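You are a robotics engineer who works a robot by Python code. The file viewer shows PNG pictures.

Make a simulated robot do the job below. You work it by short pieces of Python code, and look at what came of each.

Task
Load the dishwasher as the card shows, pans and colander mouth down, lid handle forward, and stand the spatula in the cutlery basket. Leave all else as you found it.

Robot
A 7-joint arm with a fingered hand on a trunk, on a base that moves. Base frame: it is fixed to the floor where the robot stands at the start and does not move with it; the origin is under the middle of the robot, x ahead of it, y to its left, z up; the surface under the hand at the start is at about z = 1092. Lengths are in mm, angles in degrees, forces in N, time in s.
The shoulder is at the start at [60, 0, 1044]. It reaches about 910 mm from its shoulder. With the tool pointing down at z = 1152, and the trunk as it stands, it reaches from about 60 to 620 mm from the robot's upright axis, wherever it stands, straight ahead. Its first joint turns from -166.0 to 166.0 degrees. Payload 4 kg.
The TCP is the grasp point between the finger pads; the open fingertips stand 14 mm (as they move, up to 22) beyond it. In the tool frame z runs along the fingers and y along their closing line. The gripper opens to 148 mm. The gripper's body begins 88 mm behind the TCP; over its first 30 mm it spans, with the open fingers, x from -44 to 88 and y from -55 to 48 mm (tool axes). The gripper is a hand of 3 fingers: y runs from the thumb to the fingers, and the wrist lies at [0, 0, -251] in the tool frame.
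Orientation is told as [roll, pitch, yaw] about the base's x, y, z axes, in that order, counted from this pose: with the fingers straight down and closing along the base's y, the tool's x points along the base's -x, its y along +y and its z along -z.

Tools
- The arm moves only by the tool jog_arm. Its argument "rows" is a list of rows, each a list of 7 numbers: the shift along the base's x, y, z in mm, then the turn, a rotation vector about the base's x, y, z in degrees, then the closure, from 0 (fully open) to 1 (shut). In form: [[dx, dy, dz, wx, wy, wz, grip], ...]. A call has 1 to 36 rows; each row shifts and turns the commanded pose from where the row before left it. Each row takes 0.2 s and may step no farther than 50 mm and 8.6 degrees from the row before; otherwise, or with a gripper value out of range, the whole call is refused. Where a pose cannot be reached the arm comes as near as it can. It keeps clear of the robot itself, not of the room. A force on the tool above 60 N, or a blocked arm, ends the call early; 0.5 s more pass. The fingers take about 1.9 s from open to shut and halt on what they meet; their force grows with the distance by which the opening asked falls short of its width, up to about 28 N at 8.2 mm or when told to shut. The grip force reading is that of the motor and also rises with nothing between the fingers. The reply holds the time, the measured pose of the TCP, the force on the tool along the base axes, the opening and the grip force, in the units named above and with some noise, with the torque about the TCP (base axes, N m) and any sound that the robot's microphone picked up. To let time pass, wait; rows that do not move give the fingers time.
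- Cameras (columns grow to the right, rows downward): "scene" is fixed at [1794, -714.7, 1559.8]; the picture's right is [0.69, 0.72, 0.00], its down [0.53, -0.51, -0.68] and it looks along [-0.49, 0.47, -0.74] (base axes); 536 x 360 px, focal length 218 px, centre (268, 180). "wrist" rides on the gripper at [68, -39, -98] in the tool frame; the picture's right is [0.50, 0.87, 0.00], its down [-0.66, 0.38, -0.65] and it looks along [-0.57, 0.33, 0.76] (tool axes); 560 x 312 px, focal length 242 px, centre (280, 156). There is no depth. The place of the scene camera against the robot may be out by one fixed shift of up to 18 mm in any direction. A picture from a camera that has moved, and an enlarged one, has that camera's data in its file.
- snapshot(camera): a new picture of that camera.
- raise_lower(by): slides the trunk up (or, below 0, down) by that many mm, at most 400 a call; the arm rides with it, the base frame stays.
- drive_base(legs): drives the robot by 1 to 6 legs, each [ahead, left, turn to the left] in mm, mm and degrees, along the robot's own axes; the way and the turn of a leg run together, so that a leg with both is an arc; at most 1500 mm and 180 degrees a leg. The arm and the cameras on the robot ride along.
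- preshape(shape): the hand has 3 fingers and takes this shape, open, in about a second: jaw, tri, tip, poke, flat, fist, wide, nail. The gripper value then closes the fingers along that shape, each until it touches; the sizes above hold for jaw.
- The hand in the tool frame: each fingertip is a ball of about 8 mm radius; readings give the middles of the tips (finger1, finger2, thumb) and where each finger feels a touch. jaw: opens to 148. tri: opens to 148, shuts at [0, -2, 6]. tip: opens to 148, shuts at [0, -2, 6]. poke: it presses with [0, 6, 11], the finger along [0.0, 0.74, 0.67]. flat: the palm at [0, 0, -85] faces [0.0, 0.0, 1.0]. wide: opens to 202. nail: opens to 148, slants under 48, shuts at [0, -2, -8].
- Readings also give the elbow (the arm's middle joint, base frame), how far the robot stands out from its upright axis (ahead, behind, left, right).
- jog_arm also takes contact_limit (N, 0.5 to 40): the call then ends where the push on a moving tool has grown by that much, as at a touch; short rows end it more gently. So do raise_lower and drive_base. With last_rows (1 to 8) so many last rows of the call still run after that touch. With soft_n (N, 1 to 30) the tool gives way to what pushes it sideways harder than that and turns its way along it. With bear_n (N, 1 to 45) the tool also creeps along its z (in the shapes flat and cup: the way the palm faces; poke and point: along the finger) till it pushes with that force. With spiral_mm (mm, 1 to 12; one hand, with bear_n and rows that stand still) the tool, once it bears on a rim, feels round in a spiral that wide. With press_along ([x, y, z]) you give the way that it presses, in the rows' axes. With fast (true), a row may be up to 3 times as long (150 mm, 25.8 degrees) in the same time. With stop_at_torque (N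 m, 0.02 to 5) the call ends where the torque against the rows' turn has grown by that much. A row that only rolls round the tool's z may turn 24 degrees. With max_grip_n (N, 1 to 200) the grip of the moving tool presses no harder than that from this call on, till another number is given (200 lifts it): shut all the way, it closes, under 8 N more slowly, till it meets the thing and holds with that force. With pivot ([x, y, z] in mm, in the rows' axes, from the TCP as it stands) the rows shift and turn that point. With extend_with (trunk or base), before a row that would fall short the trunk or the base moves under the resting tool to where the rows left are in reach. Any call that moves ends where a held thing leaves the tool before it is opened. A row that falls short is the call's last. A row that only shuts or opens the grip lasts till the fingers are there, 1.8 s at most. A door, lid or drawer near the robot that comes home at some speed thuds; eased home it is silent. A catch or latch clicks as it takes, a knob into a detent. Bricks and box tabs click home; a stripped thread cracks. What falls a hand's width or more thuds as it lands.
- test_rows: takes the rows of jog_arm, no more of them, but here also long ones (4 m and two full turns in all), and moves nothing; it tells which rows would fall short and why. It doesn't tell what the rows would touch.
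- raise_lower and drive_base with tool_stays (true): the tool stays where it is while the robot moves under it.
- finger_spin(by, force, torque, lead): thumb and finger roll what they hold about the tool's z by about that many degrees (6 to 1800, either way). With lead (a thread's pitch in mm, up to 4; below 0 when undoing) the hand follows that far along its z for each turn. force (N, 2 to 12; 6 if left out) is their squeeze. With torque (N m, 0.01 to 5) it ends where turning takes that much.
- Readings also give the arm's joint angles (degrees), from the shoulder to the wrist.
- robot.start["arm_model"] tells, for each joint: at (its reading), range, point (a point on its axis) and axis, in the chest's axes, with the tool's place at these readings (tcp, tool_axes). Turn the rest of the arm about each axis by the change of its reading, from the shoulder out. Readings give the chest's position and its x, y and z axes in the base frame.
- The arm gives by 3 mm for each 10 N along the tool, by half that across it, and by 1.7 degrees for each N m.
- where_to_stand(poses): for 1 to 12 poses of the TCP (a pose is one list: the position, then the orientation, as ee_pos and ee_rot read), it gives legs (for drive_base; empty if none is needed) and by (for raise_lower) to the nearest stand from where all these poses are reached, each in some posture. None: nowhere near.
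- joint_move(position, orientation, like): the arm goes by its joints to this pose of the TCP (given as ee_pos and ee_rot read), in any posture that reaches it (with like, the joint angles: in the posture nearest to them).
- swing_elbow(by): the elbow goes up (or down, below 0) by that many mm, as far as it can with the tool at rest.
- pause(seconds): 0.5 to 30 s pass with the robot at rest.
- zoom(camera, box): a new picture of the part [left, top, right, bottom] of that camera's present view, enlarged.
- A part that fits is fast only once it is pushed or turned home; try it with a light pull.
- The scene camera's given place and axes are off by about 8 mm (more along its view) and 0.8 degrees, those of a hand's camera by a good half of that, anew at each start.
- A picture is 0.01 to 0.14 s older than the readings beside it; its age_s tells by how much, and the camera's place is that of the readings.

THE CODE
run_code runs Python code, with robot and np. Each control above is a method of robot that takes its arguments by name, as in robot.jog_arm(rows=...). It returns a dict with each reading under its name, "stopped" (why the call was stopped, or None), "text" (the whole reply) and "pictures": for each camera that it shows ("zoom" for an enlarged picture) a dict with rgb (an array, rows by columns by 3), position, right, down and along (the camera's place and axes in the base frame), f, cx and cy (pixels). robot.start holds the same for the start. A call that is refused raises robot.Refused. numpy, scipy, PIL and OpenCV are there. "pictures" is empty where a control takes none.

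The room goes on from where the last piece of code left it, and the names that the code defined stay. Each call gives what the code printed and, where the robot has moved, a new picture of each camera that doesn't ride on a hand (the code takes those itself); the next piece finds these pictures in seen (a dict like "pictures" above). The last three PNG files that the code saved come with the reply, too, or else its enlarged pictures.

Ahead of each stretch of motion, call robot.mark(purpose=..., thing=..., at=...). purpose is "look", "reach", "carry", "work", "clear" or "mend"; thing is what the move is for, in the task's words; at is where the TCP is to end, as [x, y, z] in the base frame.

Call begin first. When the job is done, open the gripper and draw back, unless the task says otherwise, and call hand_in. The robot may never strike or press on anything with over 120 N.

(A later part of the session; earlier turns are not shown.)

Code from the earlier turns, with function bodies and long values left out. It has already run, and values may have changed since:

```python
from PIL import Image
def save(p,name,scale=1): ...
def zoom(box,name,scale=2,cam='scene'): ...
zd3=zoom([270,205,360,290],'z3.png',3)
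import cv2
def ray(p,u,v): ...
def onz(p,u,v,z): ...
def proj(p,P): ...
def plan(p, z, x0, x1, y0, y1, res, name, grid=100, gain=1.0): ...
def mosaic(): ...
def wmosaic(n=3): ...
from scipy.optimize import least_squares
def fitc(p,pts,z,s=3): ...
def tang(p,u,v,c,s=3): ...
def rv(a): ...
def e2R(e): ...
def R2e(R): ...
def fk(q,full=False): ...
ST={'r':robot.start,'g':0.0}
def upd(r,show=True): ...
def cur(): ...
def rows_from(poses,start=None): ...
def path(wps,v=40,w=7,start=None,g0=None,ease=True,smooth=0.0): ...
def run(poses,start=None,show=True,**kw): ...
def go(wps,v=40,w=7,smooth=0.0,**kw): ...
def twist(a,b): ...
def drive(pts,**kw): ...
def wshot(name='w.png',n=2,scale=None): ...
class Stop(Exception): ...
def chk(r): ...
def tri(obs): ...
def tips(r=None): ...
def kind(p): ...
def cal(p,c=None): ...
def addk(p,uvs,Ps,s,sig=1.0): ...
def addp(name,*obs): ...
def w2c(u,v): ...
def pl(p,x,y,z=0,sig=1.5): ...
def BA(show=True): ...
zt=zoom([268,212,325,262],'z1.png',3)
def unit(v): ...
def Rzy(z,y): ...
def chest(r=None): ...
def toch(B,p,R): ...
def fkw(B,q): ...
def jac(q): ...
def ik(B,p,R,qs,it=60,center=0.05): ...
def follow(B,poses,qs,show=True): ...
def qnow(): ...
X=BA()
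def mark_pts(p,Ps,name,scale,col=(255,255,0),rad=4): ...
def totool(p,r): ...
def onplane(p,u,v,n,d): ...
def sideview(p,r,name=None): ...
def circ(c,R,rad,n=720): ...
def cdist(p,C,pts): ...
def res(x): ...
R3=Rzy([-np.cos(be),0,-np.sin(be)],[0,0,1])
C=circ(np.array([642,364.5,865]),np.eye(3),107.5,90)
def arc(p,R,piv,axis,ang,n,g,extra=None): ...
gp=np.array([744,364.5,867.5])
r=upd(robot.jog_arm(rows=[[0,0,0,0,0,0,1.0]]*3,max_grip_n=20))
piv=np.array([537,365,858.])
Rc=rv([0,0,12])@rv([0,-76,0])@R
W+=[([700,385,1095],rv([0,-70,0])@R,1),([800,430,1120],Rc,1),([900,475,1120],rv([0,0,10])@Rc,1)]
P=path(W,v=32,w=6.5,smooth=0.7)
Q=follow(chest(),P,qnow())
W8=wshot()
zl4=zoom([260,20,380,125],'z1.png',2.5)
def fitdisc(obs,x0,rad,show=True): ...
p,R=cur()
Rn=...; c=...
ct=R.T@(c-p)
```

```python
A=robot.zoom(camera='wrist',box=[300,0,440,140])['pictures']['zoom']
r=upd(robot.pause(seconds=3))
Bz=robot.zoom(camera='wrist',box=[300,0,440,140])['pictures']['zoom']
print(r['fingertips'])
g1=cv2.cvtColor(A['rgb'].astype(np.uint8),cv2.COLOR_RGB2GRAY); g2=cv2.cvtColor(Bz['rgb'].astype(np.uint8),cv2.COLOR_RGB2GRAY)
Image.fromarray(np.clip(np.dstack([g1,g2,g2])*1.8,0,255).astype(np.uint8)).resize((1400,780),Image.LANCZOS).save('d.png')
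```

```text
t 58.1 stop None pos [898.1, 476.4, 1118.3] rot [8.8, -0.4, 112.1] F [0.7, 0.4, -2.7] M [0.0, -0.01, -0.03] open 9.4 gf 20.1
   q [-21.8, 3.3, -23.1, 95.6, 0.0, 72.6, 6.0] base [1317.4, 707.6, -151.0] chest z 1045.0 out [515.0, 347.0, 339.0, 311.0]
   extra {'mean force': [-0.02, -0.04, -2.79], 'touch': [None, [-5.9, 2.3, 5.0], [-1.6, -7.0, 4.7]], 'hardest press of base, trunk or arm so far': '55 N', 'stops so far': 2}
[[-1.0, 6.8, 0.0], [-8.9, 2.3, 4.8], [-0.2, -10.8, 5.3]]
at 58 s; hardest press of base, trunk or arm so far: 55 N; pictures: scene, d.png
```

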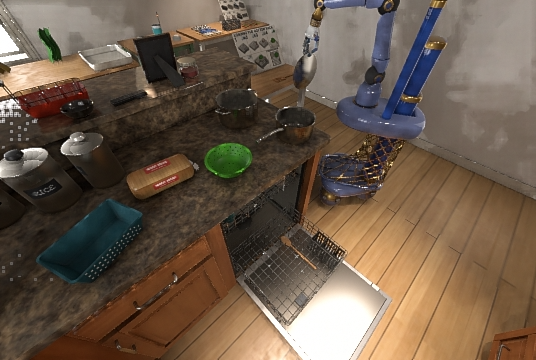

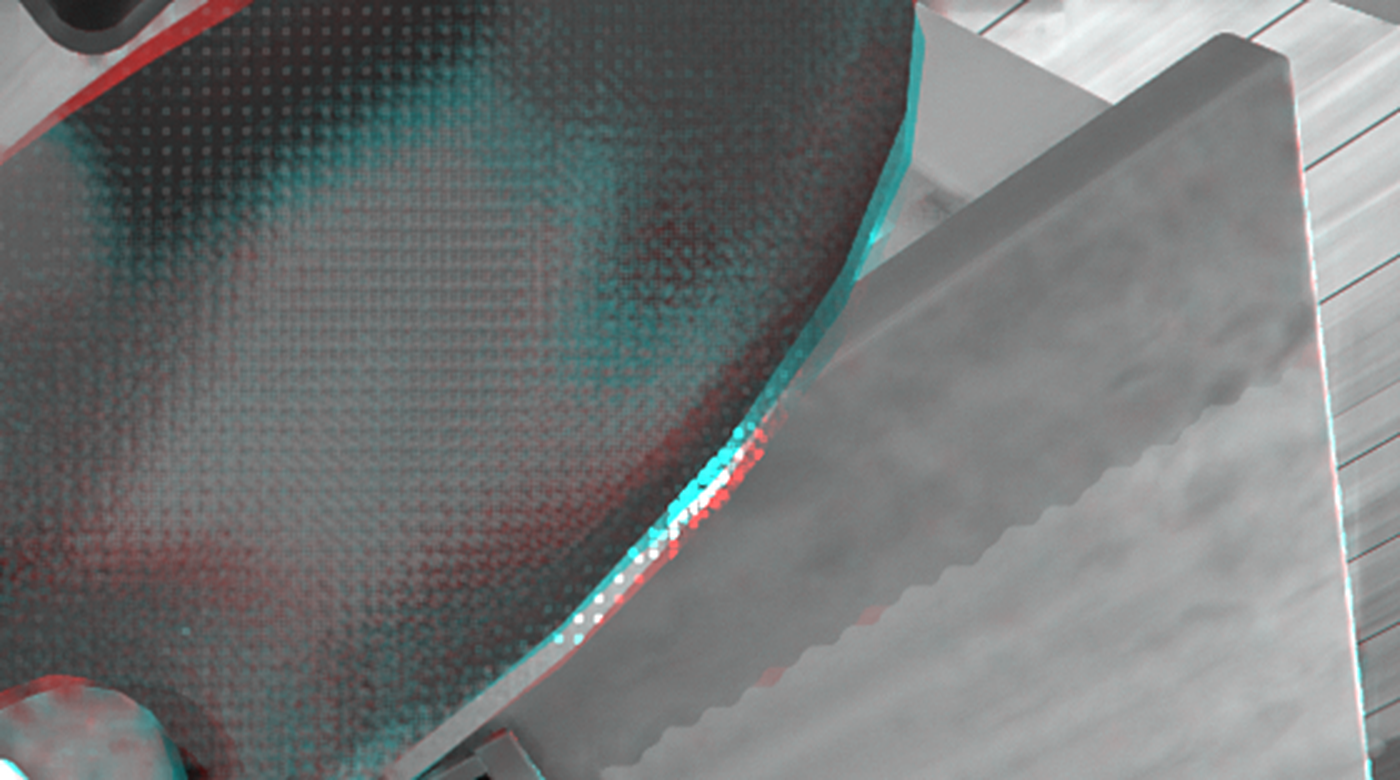

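```python
robot.mark(purpose='carry',thing='lid',at=[1290,-104,410])
chk(drive([(1790,680,-135),(1700,410,-108)]))
W9=wshot()
M2=mosaic()
Image.fromarray(M2['rgb'][100:1440,700:2144]).save('z1.png')
print(ST['r']['fingertips'])
```

```text
t 64.6 stop None pos [1534.3, -50.5, 1116.9] rot [8.9, -0.3, 154.7] F [-1.1, -0.2, -2.9] M [-0.01, -0.03, 0.01] open 9.7 gf 19.6
   q [-21.8, 3.3, -23.0, 95.6, 0.0, 72.6, 6.0] base [1688.8, 402.9, -108.3] chest z 1043.2 out [515.0, 339.0, 339.0, 320.0]
   extra {'touch': [None, [-6.0, 3.2, 5.6], [-2.3, -7.1, 6.1]], 'hardest press of base, trunk or arm so far': '55 N', 'stops so far': 2}
[[0.0, 8.0, -0.7], [-8.7, 3.6, 5.0], [-0.2, -10.8, 5.3]]
at 65 s; hardest press of base, trunk or arm so far: 55 N; pictures: scene, w.png, z1.png
```

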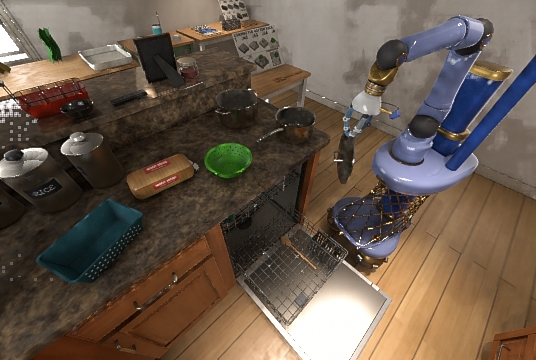

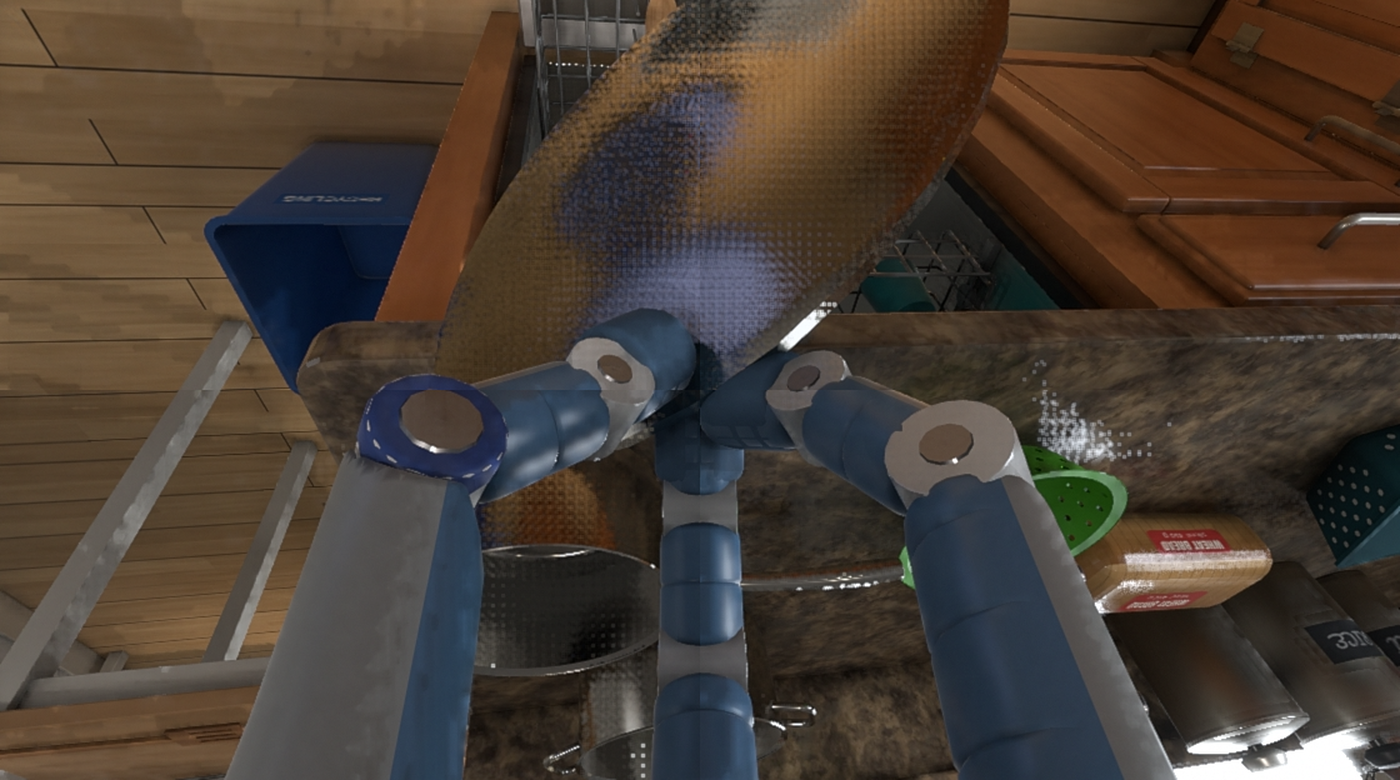

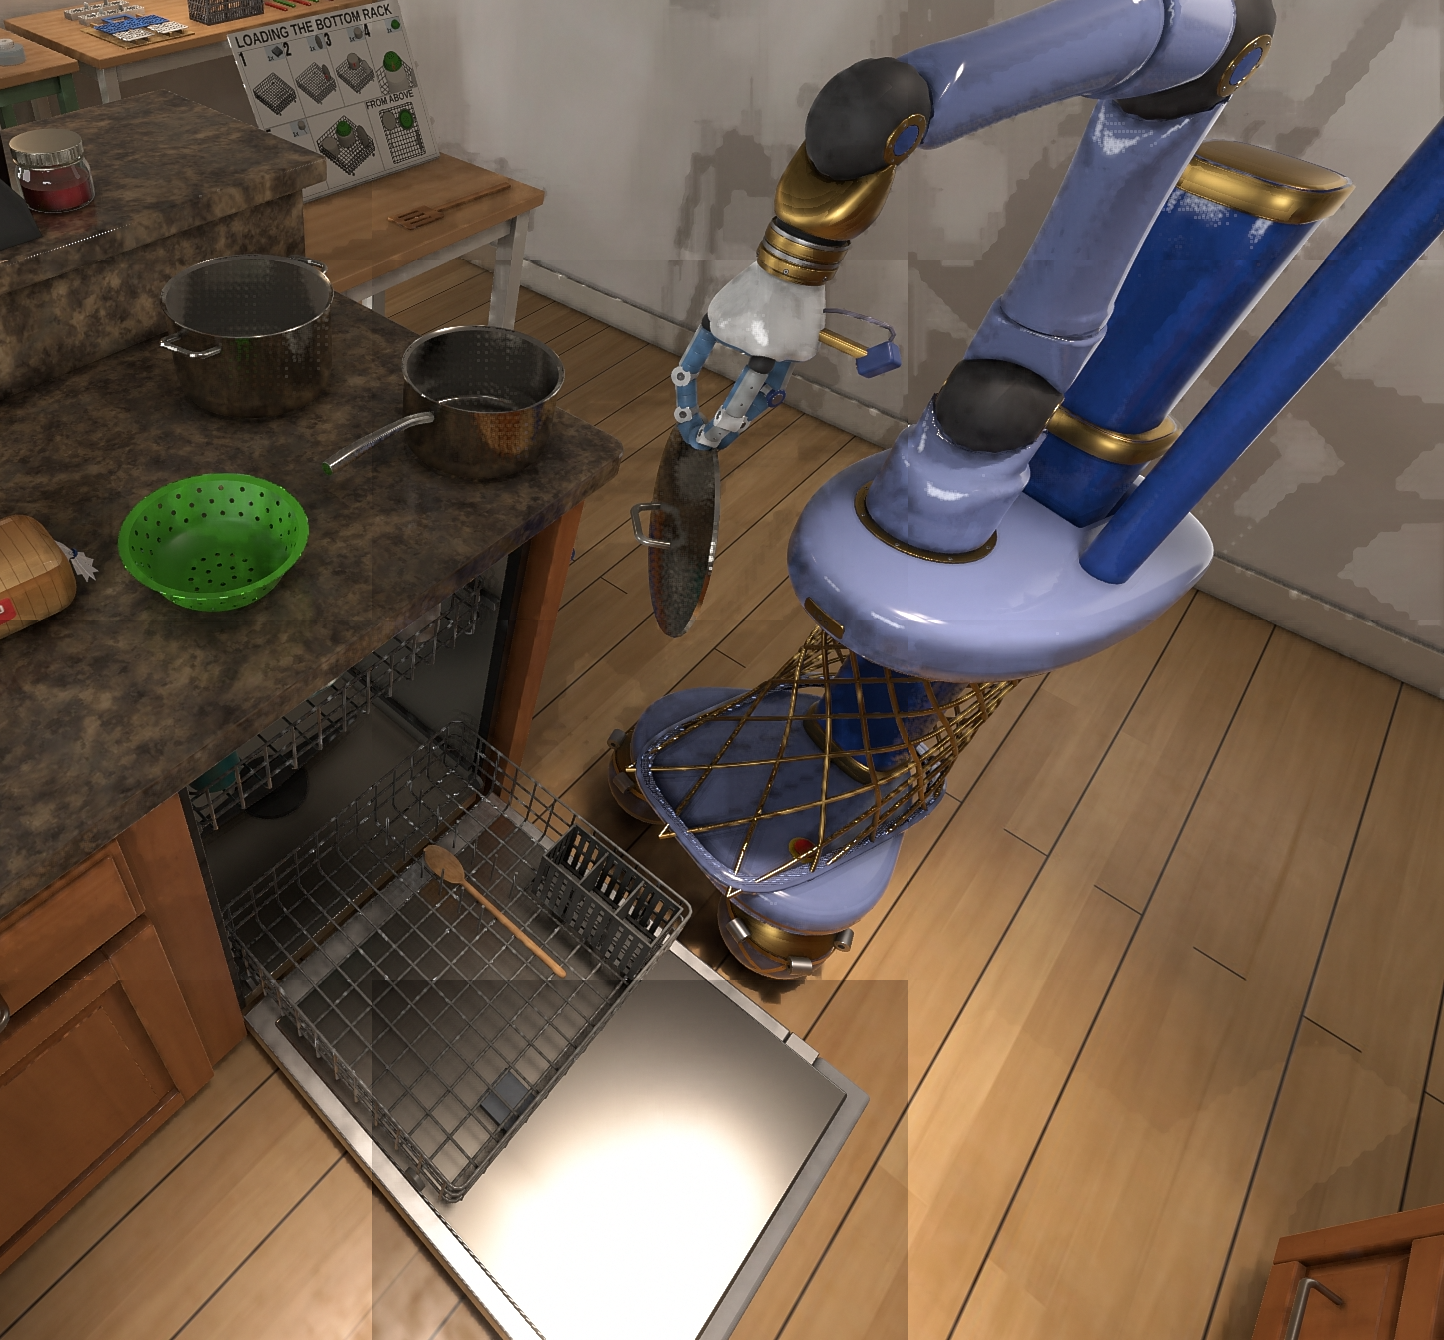

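```python
rW9=ST['r']
W9h=wmosaic(5)
wu=zoom([330,70,430,130],'z1.png',2.5,'wrist')
su=zoom([215,170,305,240],'z2.png',2.5)
sl=zoom([315,120,380,190],'z3.png',2.5)
```

```text
at 65 s; hardest press of base, trunk or arm so far: 55 N; pictures: z1.png, z2.png, z3.png
```

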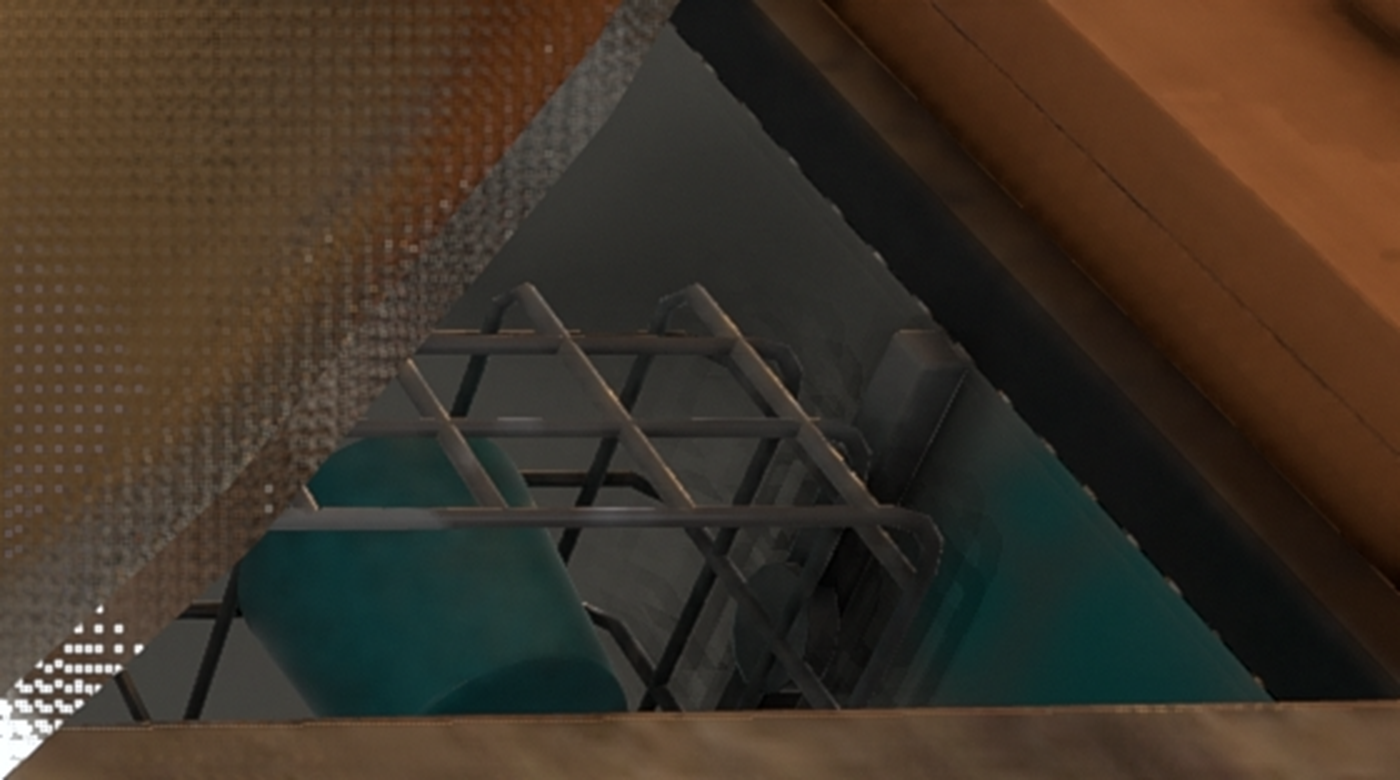

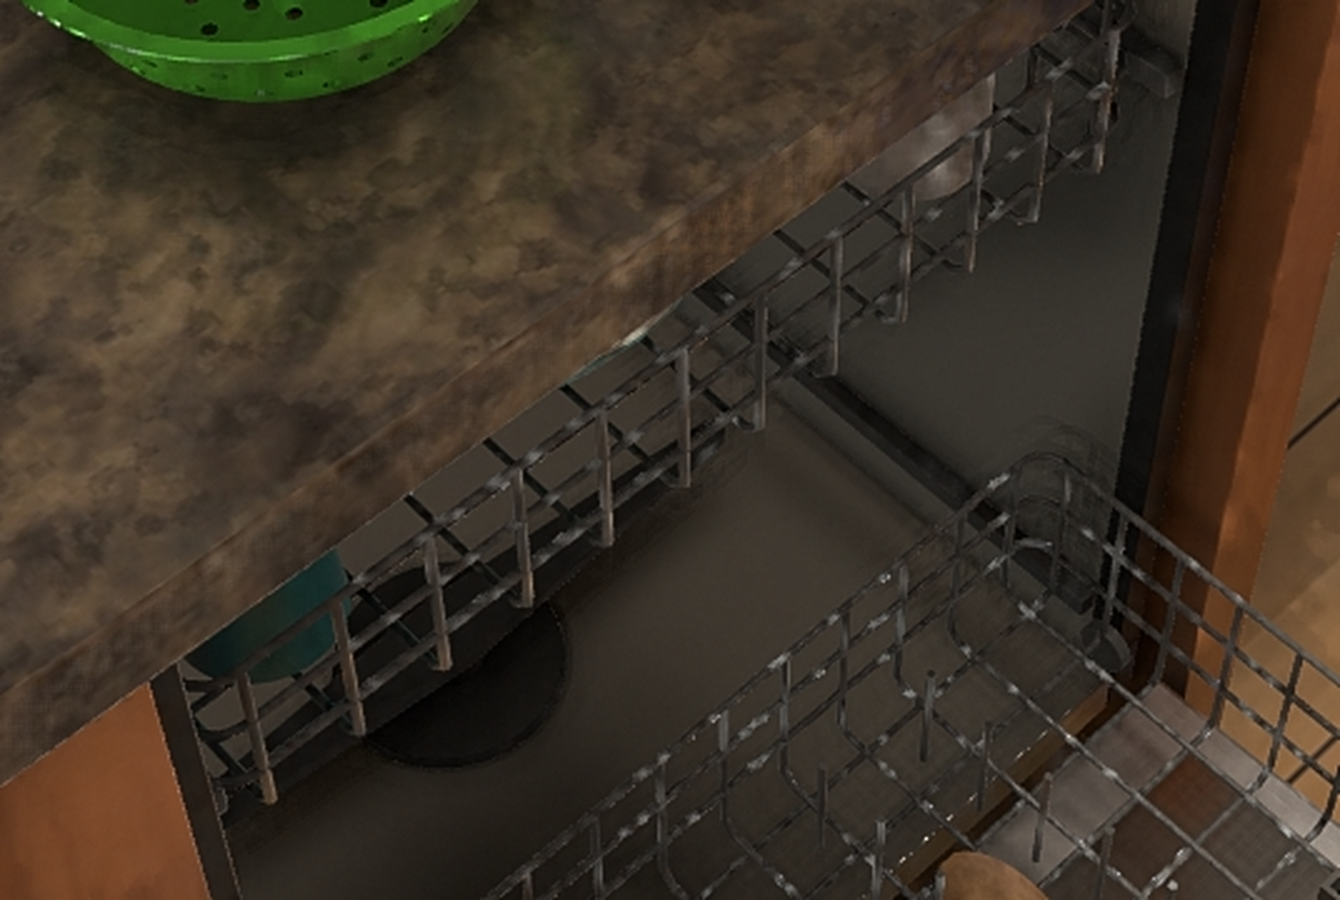

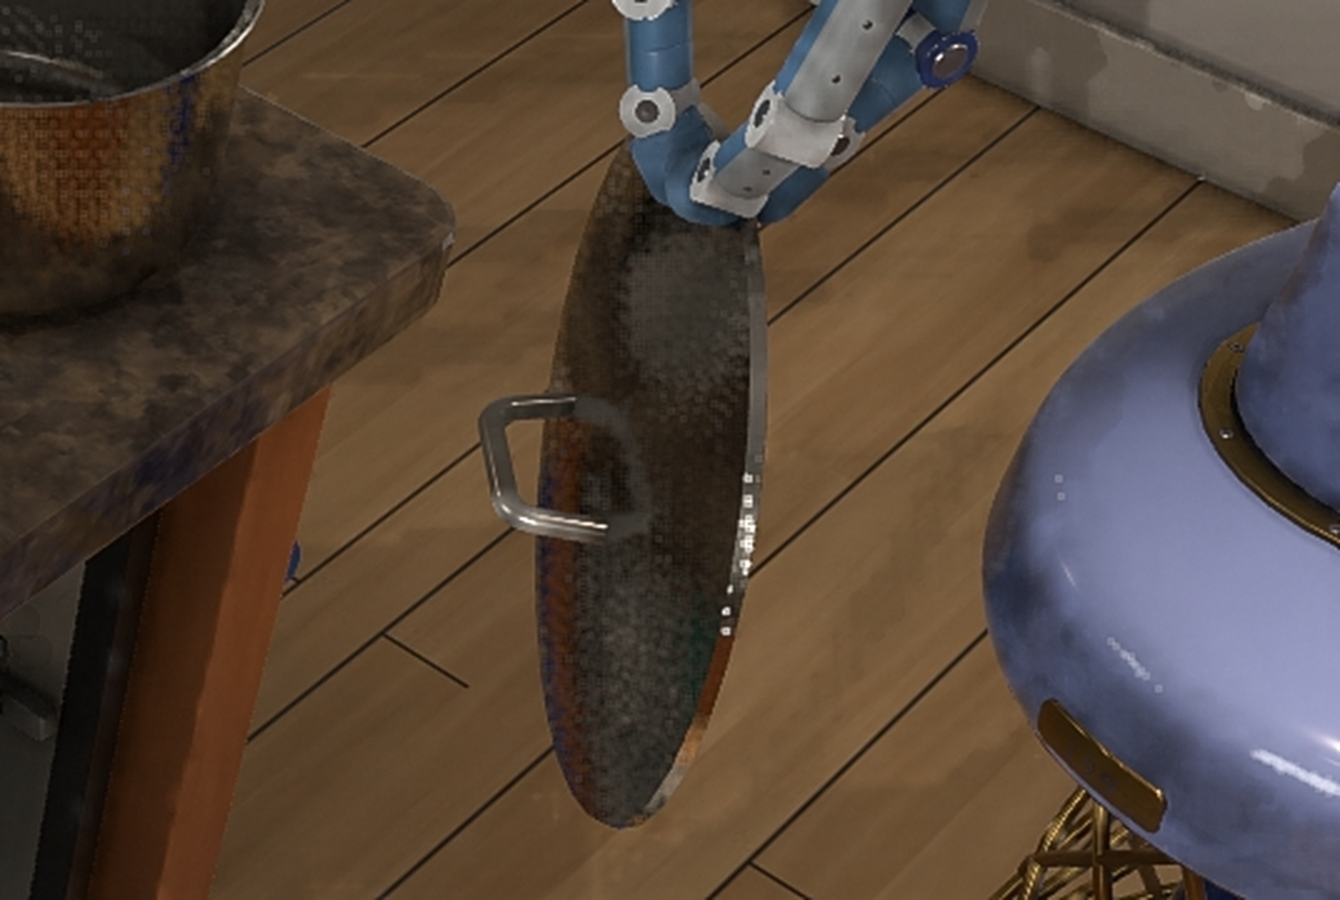

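```python
def T(*obs): return tri([(cal(p),u/s,v/s) for p,u,v,s in obs])
print('upper bottom',T((wu,697,287,2.5),(su,270,802,2.5)),T((wu,526,286,2.5),(su,360,736,2.5)))
print('upper top',T((wu,878,515,2.5),(su,240,668,2.5)))
p,R=cur()
c,Rn=fitdisc([(W9,[(437,350),(460,275),(520,170),(600,75),(670,15),(1008,20),(990,95),(940,175),(860,275),(790,345)],1.25,1.5),
 (sl,[(620,155),(575,260),(545,420),(537,580),(555,750),(620,828),(700,715),(745,500),(752,320)],2.5,1.5)],(p+R[:,2]*105,R@rv([-90,0,0])),107.5)
ct=R.T@(c-p); nt=R.T@Rn[:,2]; print('tool',ct.round(1),nt.round(3),'dist from pinch',np.linalg.norm(ct-[-4,-2,6]).round(1))
# tines
def vert(p,base,top,z0,s):
    q=cal(p); B=onz(q,base[0]/s,base[1]/s,z0); o,d=ray(q,top[0]/s,top[1]/s)
    t=((B-o)[:2]@d[:2])/(d[:2]@d[:2]); return B.round(1),(o+d*t).round(1)
for z0 in (195,202):
  print('basket',vert(zt,(1058,785),(1114,580),z0,3))
  for b,t in [((268,522),(271,386)),((361,610),(369,470)),((444,368),(452,226)),((536,455),(551,312)),((762,990),(788,855)),((936,812),(968,676))]: print(z0,vert(zt,b,t,z0,3))
print('side post',onz(cal(W9),492/1.25,13/1.25,0),onz(cal(W9),518/1.25,13/1.25,0))
```

```text
upper bottom (array([1265.5, -461.8,  579.8]), [1.7, 1.7]) (array([1265.5, -417.9,  579.2]), [2.1, 2.1])
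upper top (array([1265.7, -460.9,  675.8]), [1.6, 1.6])
centre [1538.8  -45.7 1012.6] n [-0.744 -0.667 -0.028] rms 1.5
tool [  2.6 -22.3 102. ] [-0.388  0.906  0.172] dist from pinch 98.4
basket (array([1515.3,  -53.5,  195. ]), array([1513.1,  -54.4,  323.5]))
195 (array([1285.1, -168.6,  195. ]), array([1284.5, -169.2,  279.6]))
195 (array([1327.1, -168.5,  195. ]), array([1326.6, -169. ,  283.1]))
195 (array([1284.6,  -87.7,  195. ]), array([1283.4,  -88.8,  281.1]))
195 (array([1327.3,  -88.7,  195. ]), array([1326.6,  -89.3,  282.8]))
195 (array([1496.2, -168.2,  195. ]), array([1494.9, -168.9,  285.3]))
195 (array([1495.3,  -87.5,  195. ]), array([1493.8,  -88.3,  282.7]))
basket (array([1516.8,  -56.8,  202. ]), array([1514.5,  -57.8,  329.8]))
202 (array([1287.7, -171.3,  202. ]), array([1287.1, -171.9,  286.1]))
202 (array([1329.6, -171.2,  202. ]), array([1329. , -171.7,  289.6]))
202 (array([1287.3,  -90.9,  202. ]), array([1286. ,  -92. ,  287.7]))
202 (array([1329.7,  -91.9,  202. ]), array([1329. ,  -92.4,  289.4]))
202 (array([1497.7, -171. ,  202. ]), array([1496.4, -171.7,  291.8]))
202 (array([1496.9,  -90.7,  202. ]), array([1495.4,  -91.4,  289.2]))
side post [1328.44914883  136.70478381    0.        ] [1330.89700138   94.00106255    0.        ]
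at 65 s; hardest press of base, trunk or arm so far: 55 N; pictures: none, as the robot has not moved
```

```python
def Rfrom(a_t,b_t,a_w,b_w):
    def fr(a,b):
        a=unit(a); b=np.asarray(b,float); b=unit(b-a*(a@b)); return np.c_[a,b,np.cross(a,b)]
    return fr(a_w,b_w)@fr(a_t,b_t).T
def Rlid(t): t=np.radians(t); return Rfrom([0,0,1],[-0.39,0.92,0],[-np.sin(t),0,-np.cos(t)],[1,0,0])
p,R=cur(); B=chest(); B[3]-=200; p2=p-[0,0,200]
Rt=Rlid(15)
Rmid=rv([0,0,70])@e2R([0,0,154.7])
W=[([1530,-70,740],Rmid,1),([1430,-96,560],Rt,1)]
P=path(W,v=30,w=7,start=(p2,R),smooth=2)
Q=follow(B,P,qnow()); print(len(P))
follow(B,path([([1350,-96,500],Rlid(20),1),([1290,-96,405],Rlid(20),1)],start=P[-1][:2]),Q[-1])
robot.mark(purpose='carry',thing='lid',at=[1290,-96,405])
chk(upd(robot.raise_lower(by=-200)))
chk(go(W,v=30,w=7,smooth=2))
W10=wshot()
sl=zoom([255,175,335,265],'z3.png',3)
print(ST['r']['fingertips'])
```

```text
worst 0.0 end [  11.   46.   10.  101.  -40.   34. -102.] min [ -21.    4.  -23.   97.  -40.   34. -103.] max [ 11.  46.  10. 104.   6.  71.   2.] elbow [1547.  107. 1051.]
22
worst 0.0 end [  23.   75.   10.   75.  -58.   30. -101.] min [  13.   48.    8.   75.  -58.   30. -101.] max [ 23.  75.  10. 100. -43.  33. -98.] elbow [1460.   86.  897.]
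t 67.6 stop None pos [1535.5, -50.3, 918.7] rot [8.9, -0.3, 154.7] F [0.3, 0.2, -2.4] M [0.04, -0.03, 0.01] open 9.3 gf 20.4
   q [-21.0, 3.3, -22.2, 95.7, 0.0, 72.5, 6.0] base [1688.8, 403.0, -108.3] chest z 845.2 out [515.0, 339.0, 339.0, 320.0]
   extra {'touch': [None, [-5.8, 1.8, 4.9], [-2.0, -7.2, 6.4]], 'hardest press of base, trunk or arm so far': '55 N', 'stops so far': 2}
t 72.5 stop None pos [1430.2, -96.1, 559.1] rot [-13.8, 6.0, -67.7] F [-0.5, -0.7, -2.7] M [0.04, -0.12, 0.03] open 8.1 gf 19.9
   q [-1.5, 46.2, -7.0, 100.7, -18.3, 29.3, -118.7] base [1688.8, 403.0, -108.3] chest z 843.9 out [598.0, 339.0, 339.0, 320.0]
   extra {'touch': [None, None, [-1.9, -8.0, 5.5]], "joints allow a turn about the tool's z of": [350.0, -80.0], 'hardest press of base, trunk or arm so far': '55 N', 'stops so far': 2}
[[-1.8, 7.1, -0.2], [-9.7, 3.1, 4.8], [-0.4, -12.1, 6.3]]
at 72 s; hardest press of base, trunk or arm so far: 55 N; pictures: scene, w.png, z3.png
```

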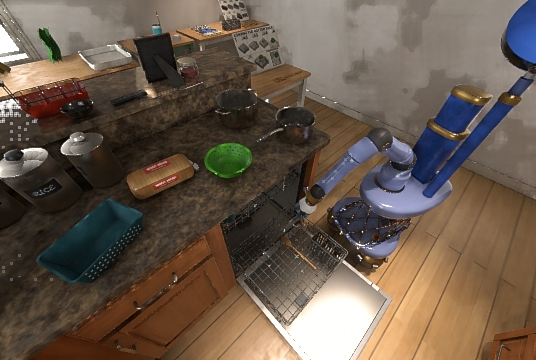

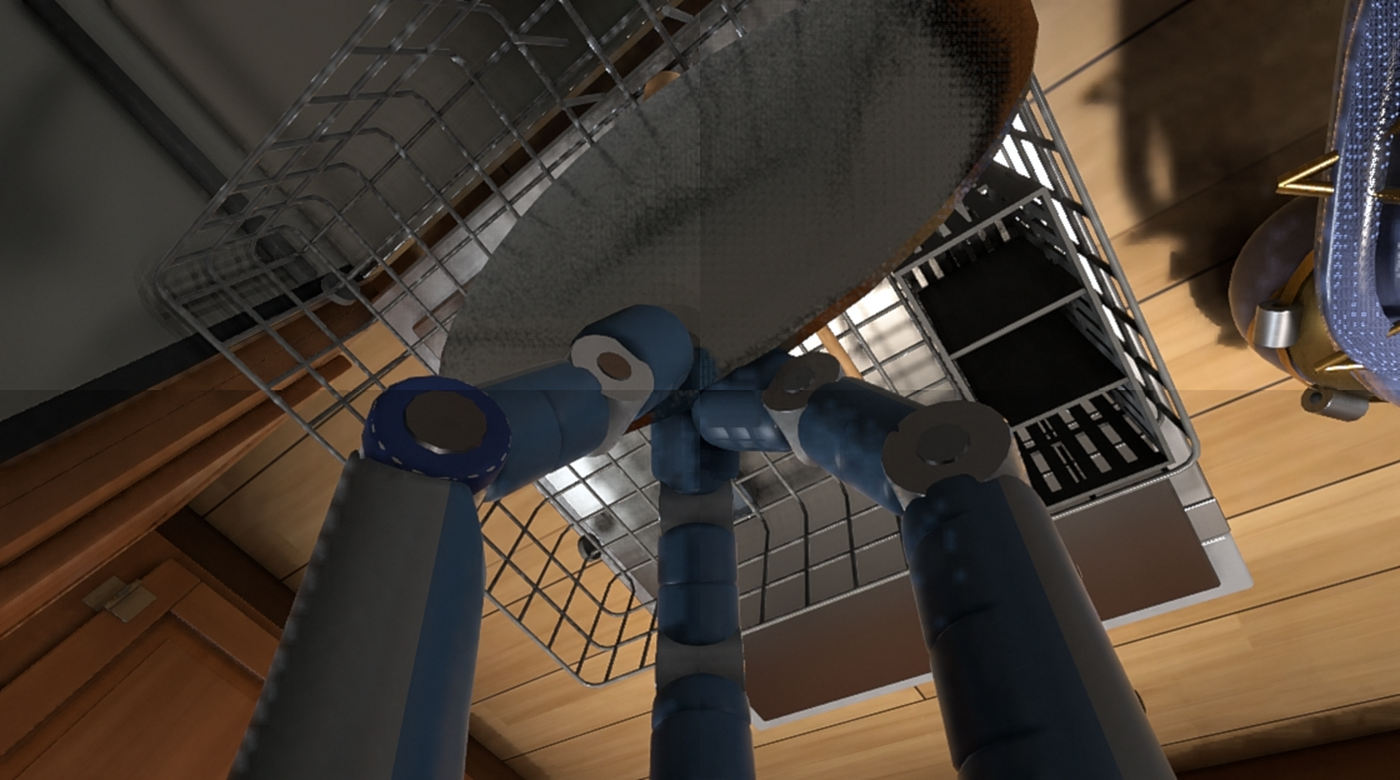

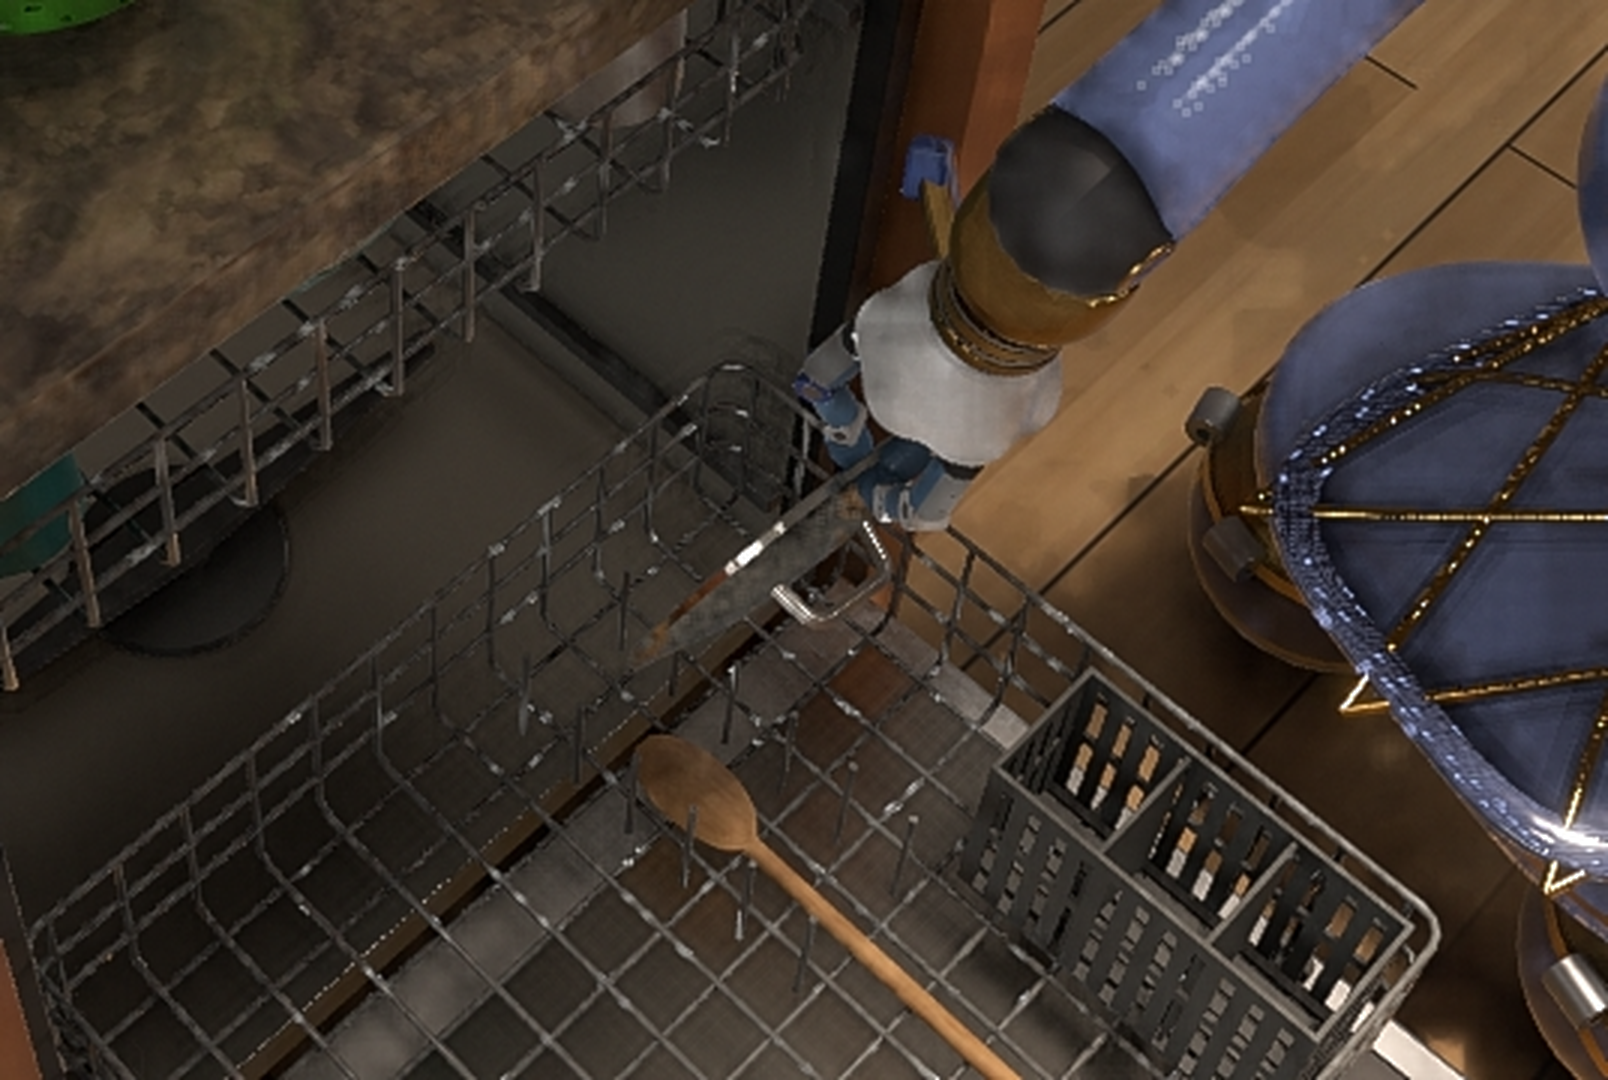

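```python
p,R=cur(); rW10=ST['r']
c,Rn=fitdisc([(W10,[(440,360),(470,285),(530,205),(620,120),(720,50),(1038,20),(1030,80),(985,160),(890,268),(800,340)],1.25,1.5),
 (sl,[(636,665),(680,610),(745,555),(820,495),(720,632),(790,590)],3,2)],(p+R[:,2]*105,R@rv([-90,0,0])),107.5)
ct=R.T@(c-p); nt=R.T@Rn[:,2]; print('tool',ct.round(1),nt.round(3),'dist from pinch',np.linalg.norm(ct-[-4,-2,6]).round(1))
C=circ(c,Rn,107.5); print('lowest',C[C[:,2].argmin()].round(1))
TINES=np.array([[1285+42.2*i,y,z] for i in range(6) for y in (-168.5,-88) for z in (195,282)])
mark_pts(W10,np.r_[TINES,X['bk_bl'][None],X['bk_br'][None],X['bk_fr'][None],C[::12]],'w.png',1.25,rad=3)
wt=robot.zoom(camera='wrist',box=[170,0,310,78])['pictures']['zoom']
mark_pts(wt,TINES,'z1.png',2.5,rad=4)
print('basket',T((W10,1046,188,1.25),(zd3,855,332,3)),T((W10,893,276,1.25),(zd3,752,432,3)),T((W10,1170,462,1.25),(zd3,1190,597,3)))
```

```text
Traceback (most recent call last):
  File "code39", line 3, in <module>
    c,Rn=fitdisc([(W10,[(440,360),(470,285),(530,205),(620,120),(720,50),(1038,20),(1030,80),(985,160),(890,268),(800,340)],1.25,1.5),
         ~~~~~~~^^^^^^^^^^^^^^^^^^^^^^^^^^^^^^^^^^^^^^^^^^^^^^^^^^^^^^^^^^^^^^^^^^^^^^^^^^^^^^^^^^^^^^^^^^^^^^^^^^^^^^^^^^^^^^^^^^^^^^
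  File "code33", line 6, in fitdisc
    o=least_squares(res,np.r_[x0[0],0,0],diff_step=None,x_scale=[1,1,1,.5,.5],loss='soft_l1'); Rn=x0[1]@rv([o.x[3],o.x[4],0])
  File "code33", line 5, in res
    return np.concatenate([cdist(p,C,np.array(pts)/s)/sg for p,pts,s,sg in obs])
                           ~~~~~^^^^^^^^^^^^^^^^^^^^^
  File "code28", line 8, in cdist
    d=np.linalg.norm(uv-t,axis=1); i=d.argmin(); j=min(i+1,len(uv)-1); k=max(i-1,0); e=uv[j]-uv[k]; e/=np.linalg.norm(e)+1e-9
                                     ~~~~~~~~^^
ValueError: attempt to get argmin of an empty sequence
at 72 s; hardest press of base, trunk or arm so far: 55 N; pictures: none, as the robot has not moved
```

```python
def fitdisc(obs,x0,rad,show=True):
    def res(x):
        C=circ(x0[0]+x[:3]-100,x0[1]@rv([x[3]-100,x[4]-100,0]),rad)
        return np.concatenate([cdist(p,C,np.array(pts)/s)/sg for p,pts,s,sg in obs])
    o=least_squares(res,np.full(5,100.),bounds=(np.full(5,60.),np.full(5,140.)),diff_step=1e-3,loss='soft_l1'); x=o.x-100; Rn=x0[1]@rv([x[3],x[4],0])
    if show: print('centre',(x0[0]+x[:3]).round(1),'n',Rn[:,2].round(3),'rms',np.sqrt(np.mean(o.fun**2)).round(2))
    return x0[0]+x[:3],Rn
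p,R=cur(); rW10=ST['r']
c,Rn=fitdisc([(W10,[(440,360),(470,285),(530,205),(620,120),(720,50),(1038,20),(1030,80),(985,160),(890,268),(800,340)],1.25,1.5),
 (sl,[(636,665),(680,610),(745,555),(820,495),(720,632),(790,590)],3,3)],(p+R@[2,-18,102],R@Rzy([-0.39,0.9,0.14],[0,0,1])),107.5)
ct=R.T@(c-p); nt=R.T@Rn[:,2]; print('tool',ct.round(1),nt.round(3),'dist from pinch',np.linalg.norm(ct-[-4,-2,6]).round(1))
C=circ(c,Rn,107.5); print('lowest',C[C[:,2].argmin()].round(1))
TINES=np.array([[1285+42.2*i,y,z] for i in range(6) for y in (-168.5,-88) for z in (195,282)])
mark_pts(W10,np.r_[TINES,X['bk_bl'][None],X['bk_br'][None],X['bk_fr'][None],C[::12]],'w.png',1.25,rad=3)
wt=robot.zoom(camera='wrist',box=[170,0,310,78])['pictures']['zoom']
mark_pts(wt,TINES,'z1.png',2.5,rad=4)
mark_pts(sl,np.r_[TINES,C[::12]],'z2.png',2.5,rad=3)
print('basket',T((W10,1046,188,1.25),(zd3,855,332,3)),T((W10,893,276,1.25),(zd3,752,432,3)),T((W10,1170,462,1.25),(zd3,1190,597,3)))
```

```text
centre [1392.9  -98.1  460.2] n [ 0.946 -0.082 -0.314] rms 1.53
tool [  1.9 -10.5 105.2] [-0.465  0.883  0.058] dist from pinch 99.7
lowest [1359.2  -95.2  358.1]
basket (array([1512.7,   27.5,  317.9]), [1.7, 1.7]) (array([1512. ,  -58.2,  324.2]), [3.5, 3.5]) (array([1707.6,   25.1,  324.5]), [2.7, 2.7])
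at 72 s; hardest press of base, trunk or arm so far: 55 N; pictures: w.png, z1.png, z2.png
```

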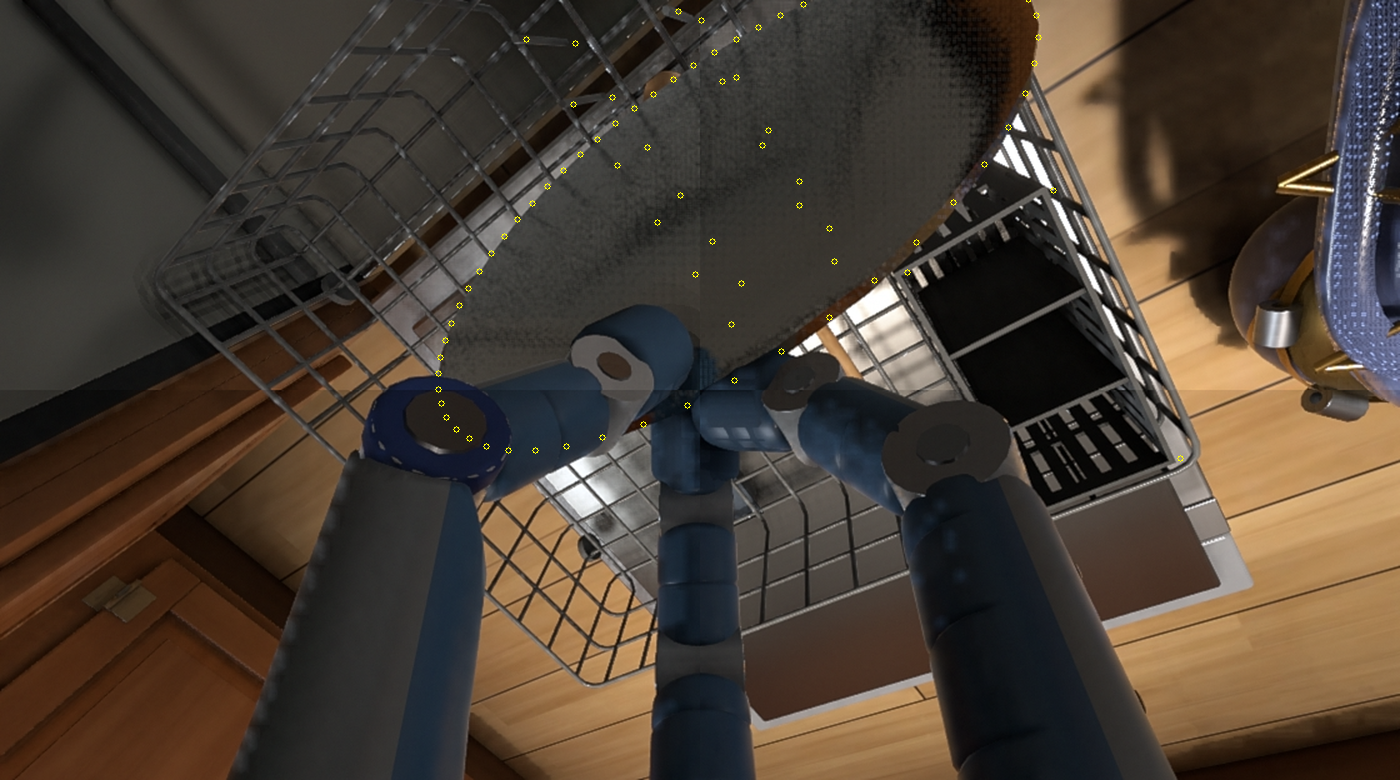

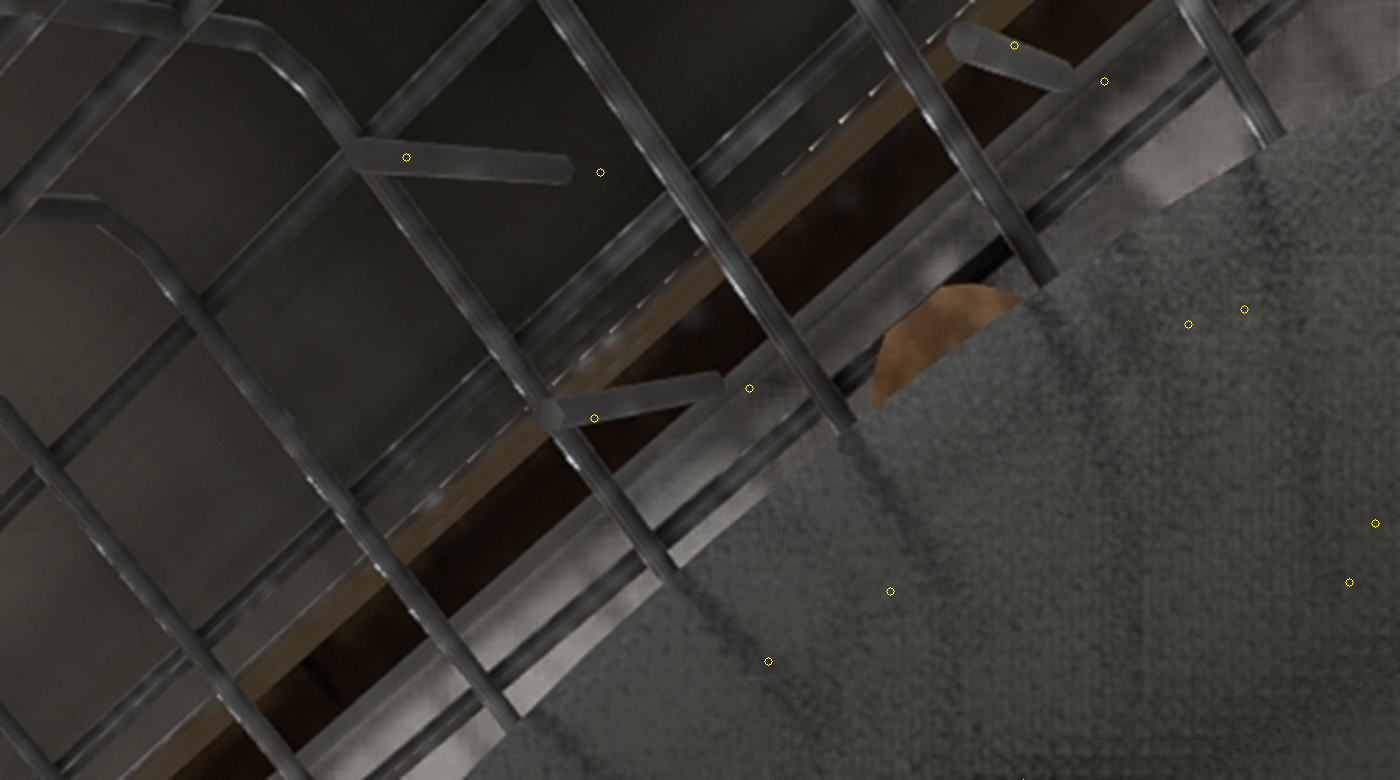

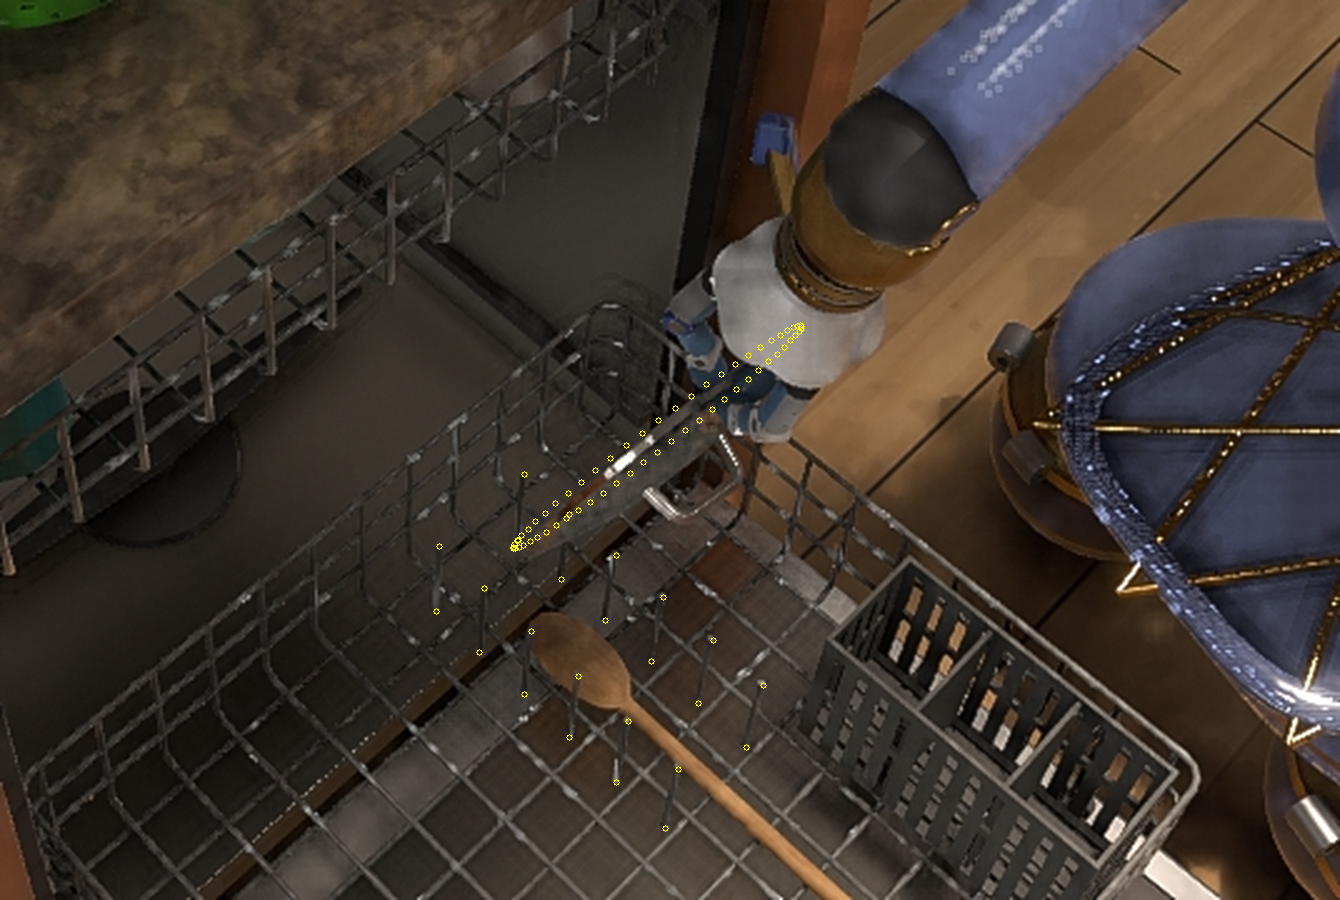

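```python
addp('t1b',(zt,444,368,3,2),(wt,568,171,2.5,4))
addp('t1t',(zt,452,226,3,2),(wt,358,154,2.5,4))
addp('t2b',(zt,536,455,3,3),(wt,720,383,2.5,4))
addp('t2t',(zt,551,312,3,2),(wt,552,413,2.5,4))
addp('t3b',(zt,361,610,3,2),(wt,1068,82,2.5,4))
addp('t3t',(zt,369,470,3,2),(wt,964,40,2.5,4))
addp('bk_br',(W10,1046,188,1.25,1.5)); addp('bk_bl',(W10,893,276,1.25,1.5)); addp('bk_fr',(W10,1170,462,1.25,2))
addp('up1',(wu,697,287,2.5,3),(su,270,802,2.5,2))
X=BA()
p,R=cur()
c,Rn=fitdisc([(W10,[(440,360),(470,285),(530,205),(620,120),(720,50),(1038,20),(1030,80),(985,160),(890,268),(800,340)],1.25,1.5),
 (sl,[(636,665),(680,610),(745,555),(820,495),(720,632),(790,590)],3,3)],(p+R@[2,-18,102],R@Rzy([-0.39,0.9,0.14],[0,0,1])),107.5)
C=circ(c,Rn,107.5); print('lowest',C[C[:,2].argmin()].round(1))
```

```text
cost 84.80747064992029 [-4.88 -6.71  1.38  0.21  0.51 -0.32] [-2.02 -5.19 -1.38 -0.04  0.29  0.47]
bk_bl [1510.6  -61.4  326. ] [0.6, 0.9, 0.7]
bk_br [1511.4   22.6  326.2] [0.9, 0.4, 0.5]
bk_fr [1704.9   20.   328.1] [0.4, 0.5, 0.7]
bk_fl [1707.1  -59.9  326.2] [1.0, 0.5]
spat_end [636.  792.1 860.7] [1.8, 2.3]
card_tr [ 285.9  805.4 1123.1] [0.5, 0.8, 1.2]
lid_h1 [577.3 340.5 901.3] [0.2, 1.9, 0.4, 1.2]
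lid_h2 [578.8 386.6 903.8] [0.5, 0.6, 0.7]
spat_c [650.1 490.5 861.8] [0.5, 0.7]
pot_h1 [ 921.8   38.8 1027. ] [0.7, 0.2]
tab_fr [700.9 828.5 858.8] [0.1, 0.1]
fl1 [1958.2  834.4    0. ] [0.1, 0.3]
fl2 [2123.6  833.7   -0. ] [0.1, 0.2]
fl3 [1383.4 1918.7    0.1] [0.3, 0.6]
fl4 [1797.8 1918.1    0. ] [0.1, 0.2]
lid_f1 [573.9 335.8 875.8] [0.6, 0.7]
lid_f2 [575.7 395.1 877.7] [0.5, 0.8, 1.2]
spat_c2 [577.  504.4 855.9] [0.2, 0.1]
card_br [441.2 792.4 870.2] [1.3, 0.5]
t1b [1307.8 -144.6  297.9] [6.8, 1.1]
t1t [1309.5 -141.9  378.1] [4.5, 0.8]
t2b [1338.9 -147.1  288.7] [7.4, 0.7]
t2t [1339.9 -144.5  368.4] [9.6, 0.9]
t3b [1307.9 -108.2   89.8] [15.1, 3.4]
t3t [1306.6 -107.   181.4] [16.2, 1.6]
up1 [1258.3 -464.8  579.9] [0.3, 0.3]
[0.9, 3.0, 1.6, 1.2, 1.9, 1.8, 1.6, 2.7]
centre [1394.7  -98.8  460.1] n [ 0.947 -0.087 -0.309] rms 0.9
lowest [1361.6  -96.   357.8]
at 72 s; hardest press of base, trunk or arm so far: 55 N; pictures: none, as the robot has not moved
```

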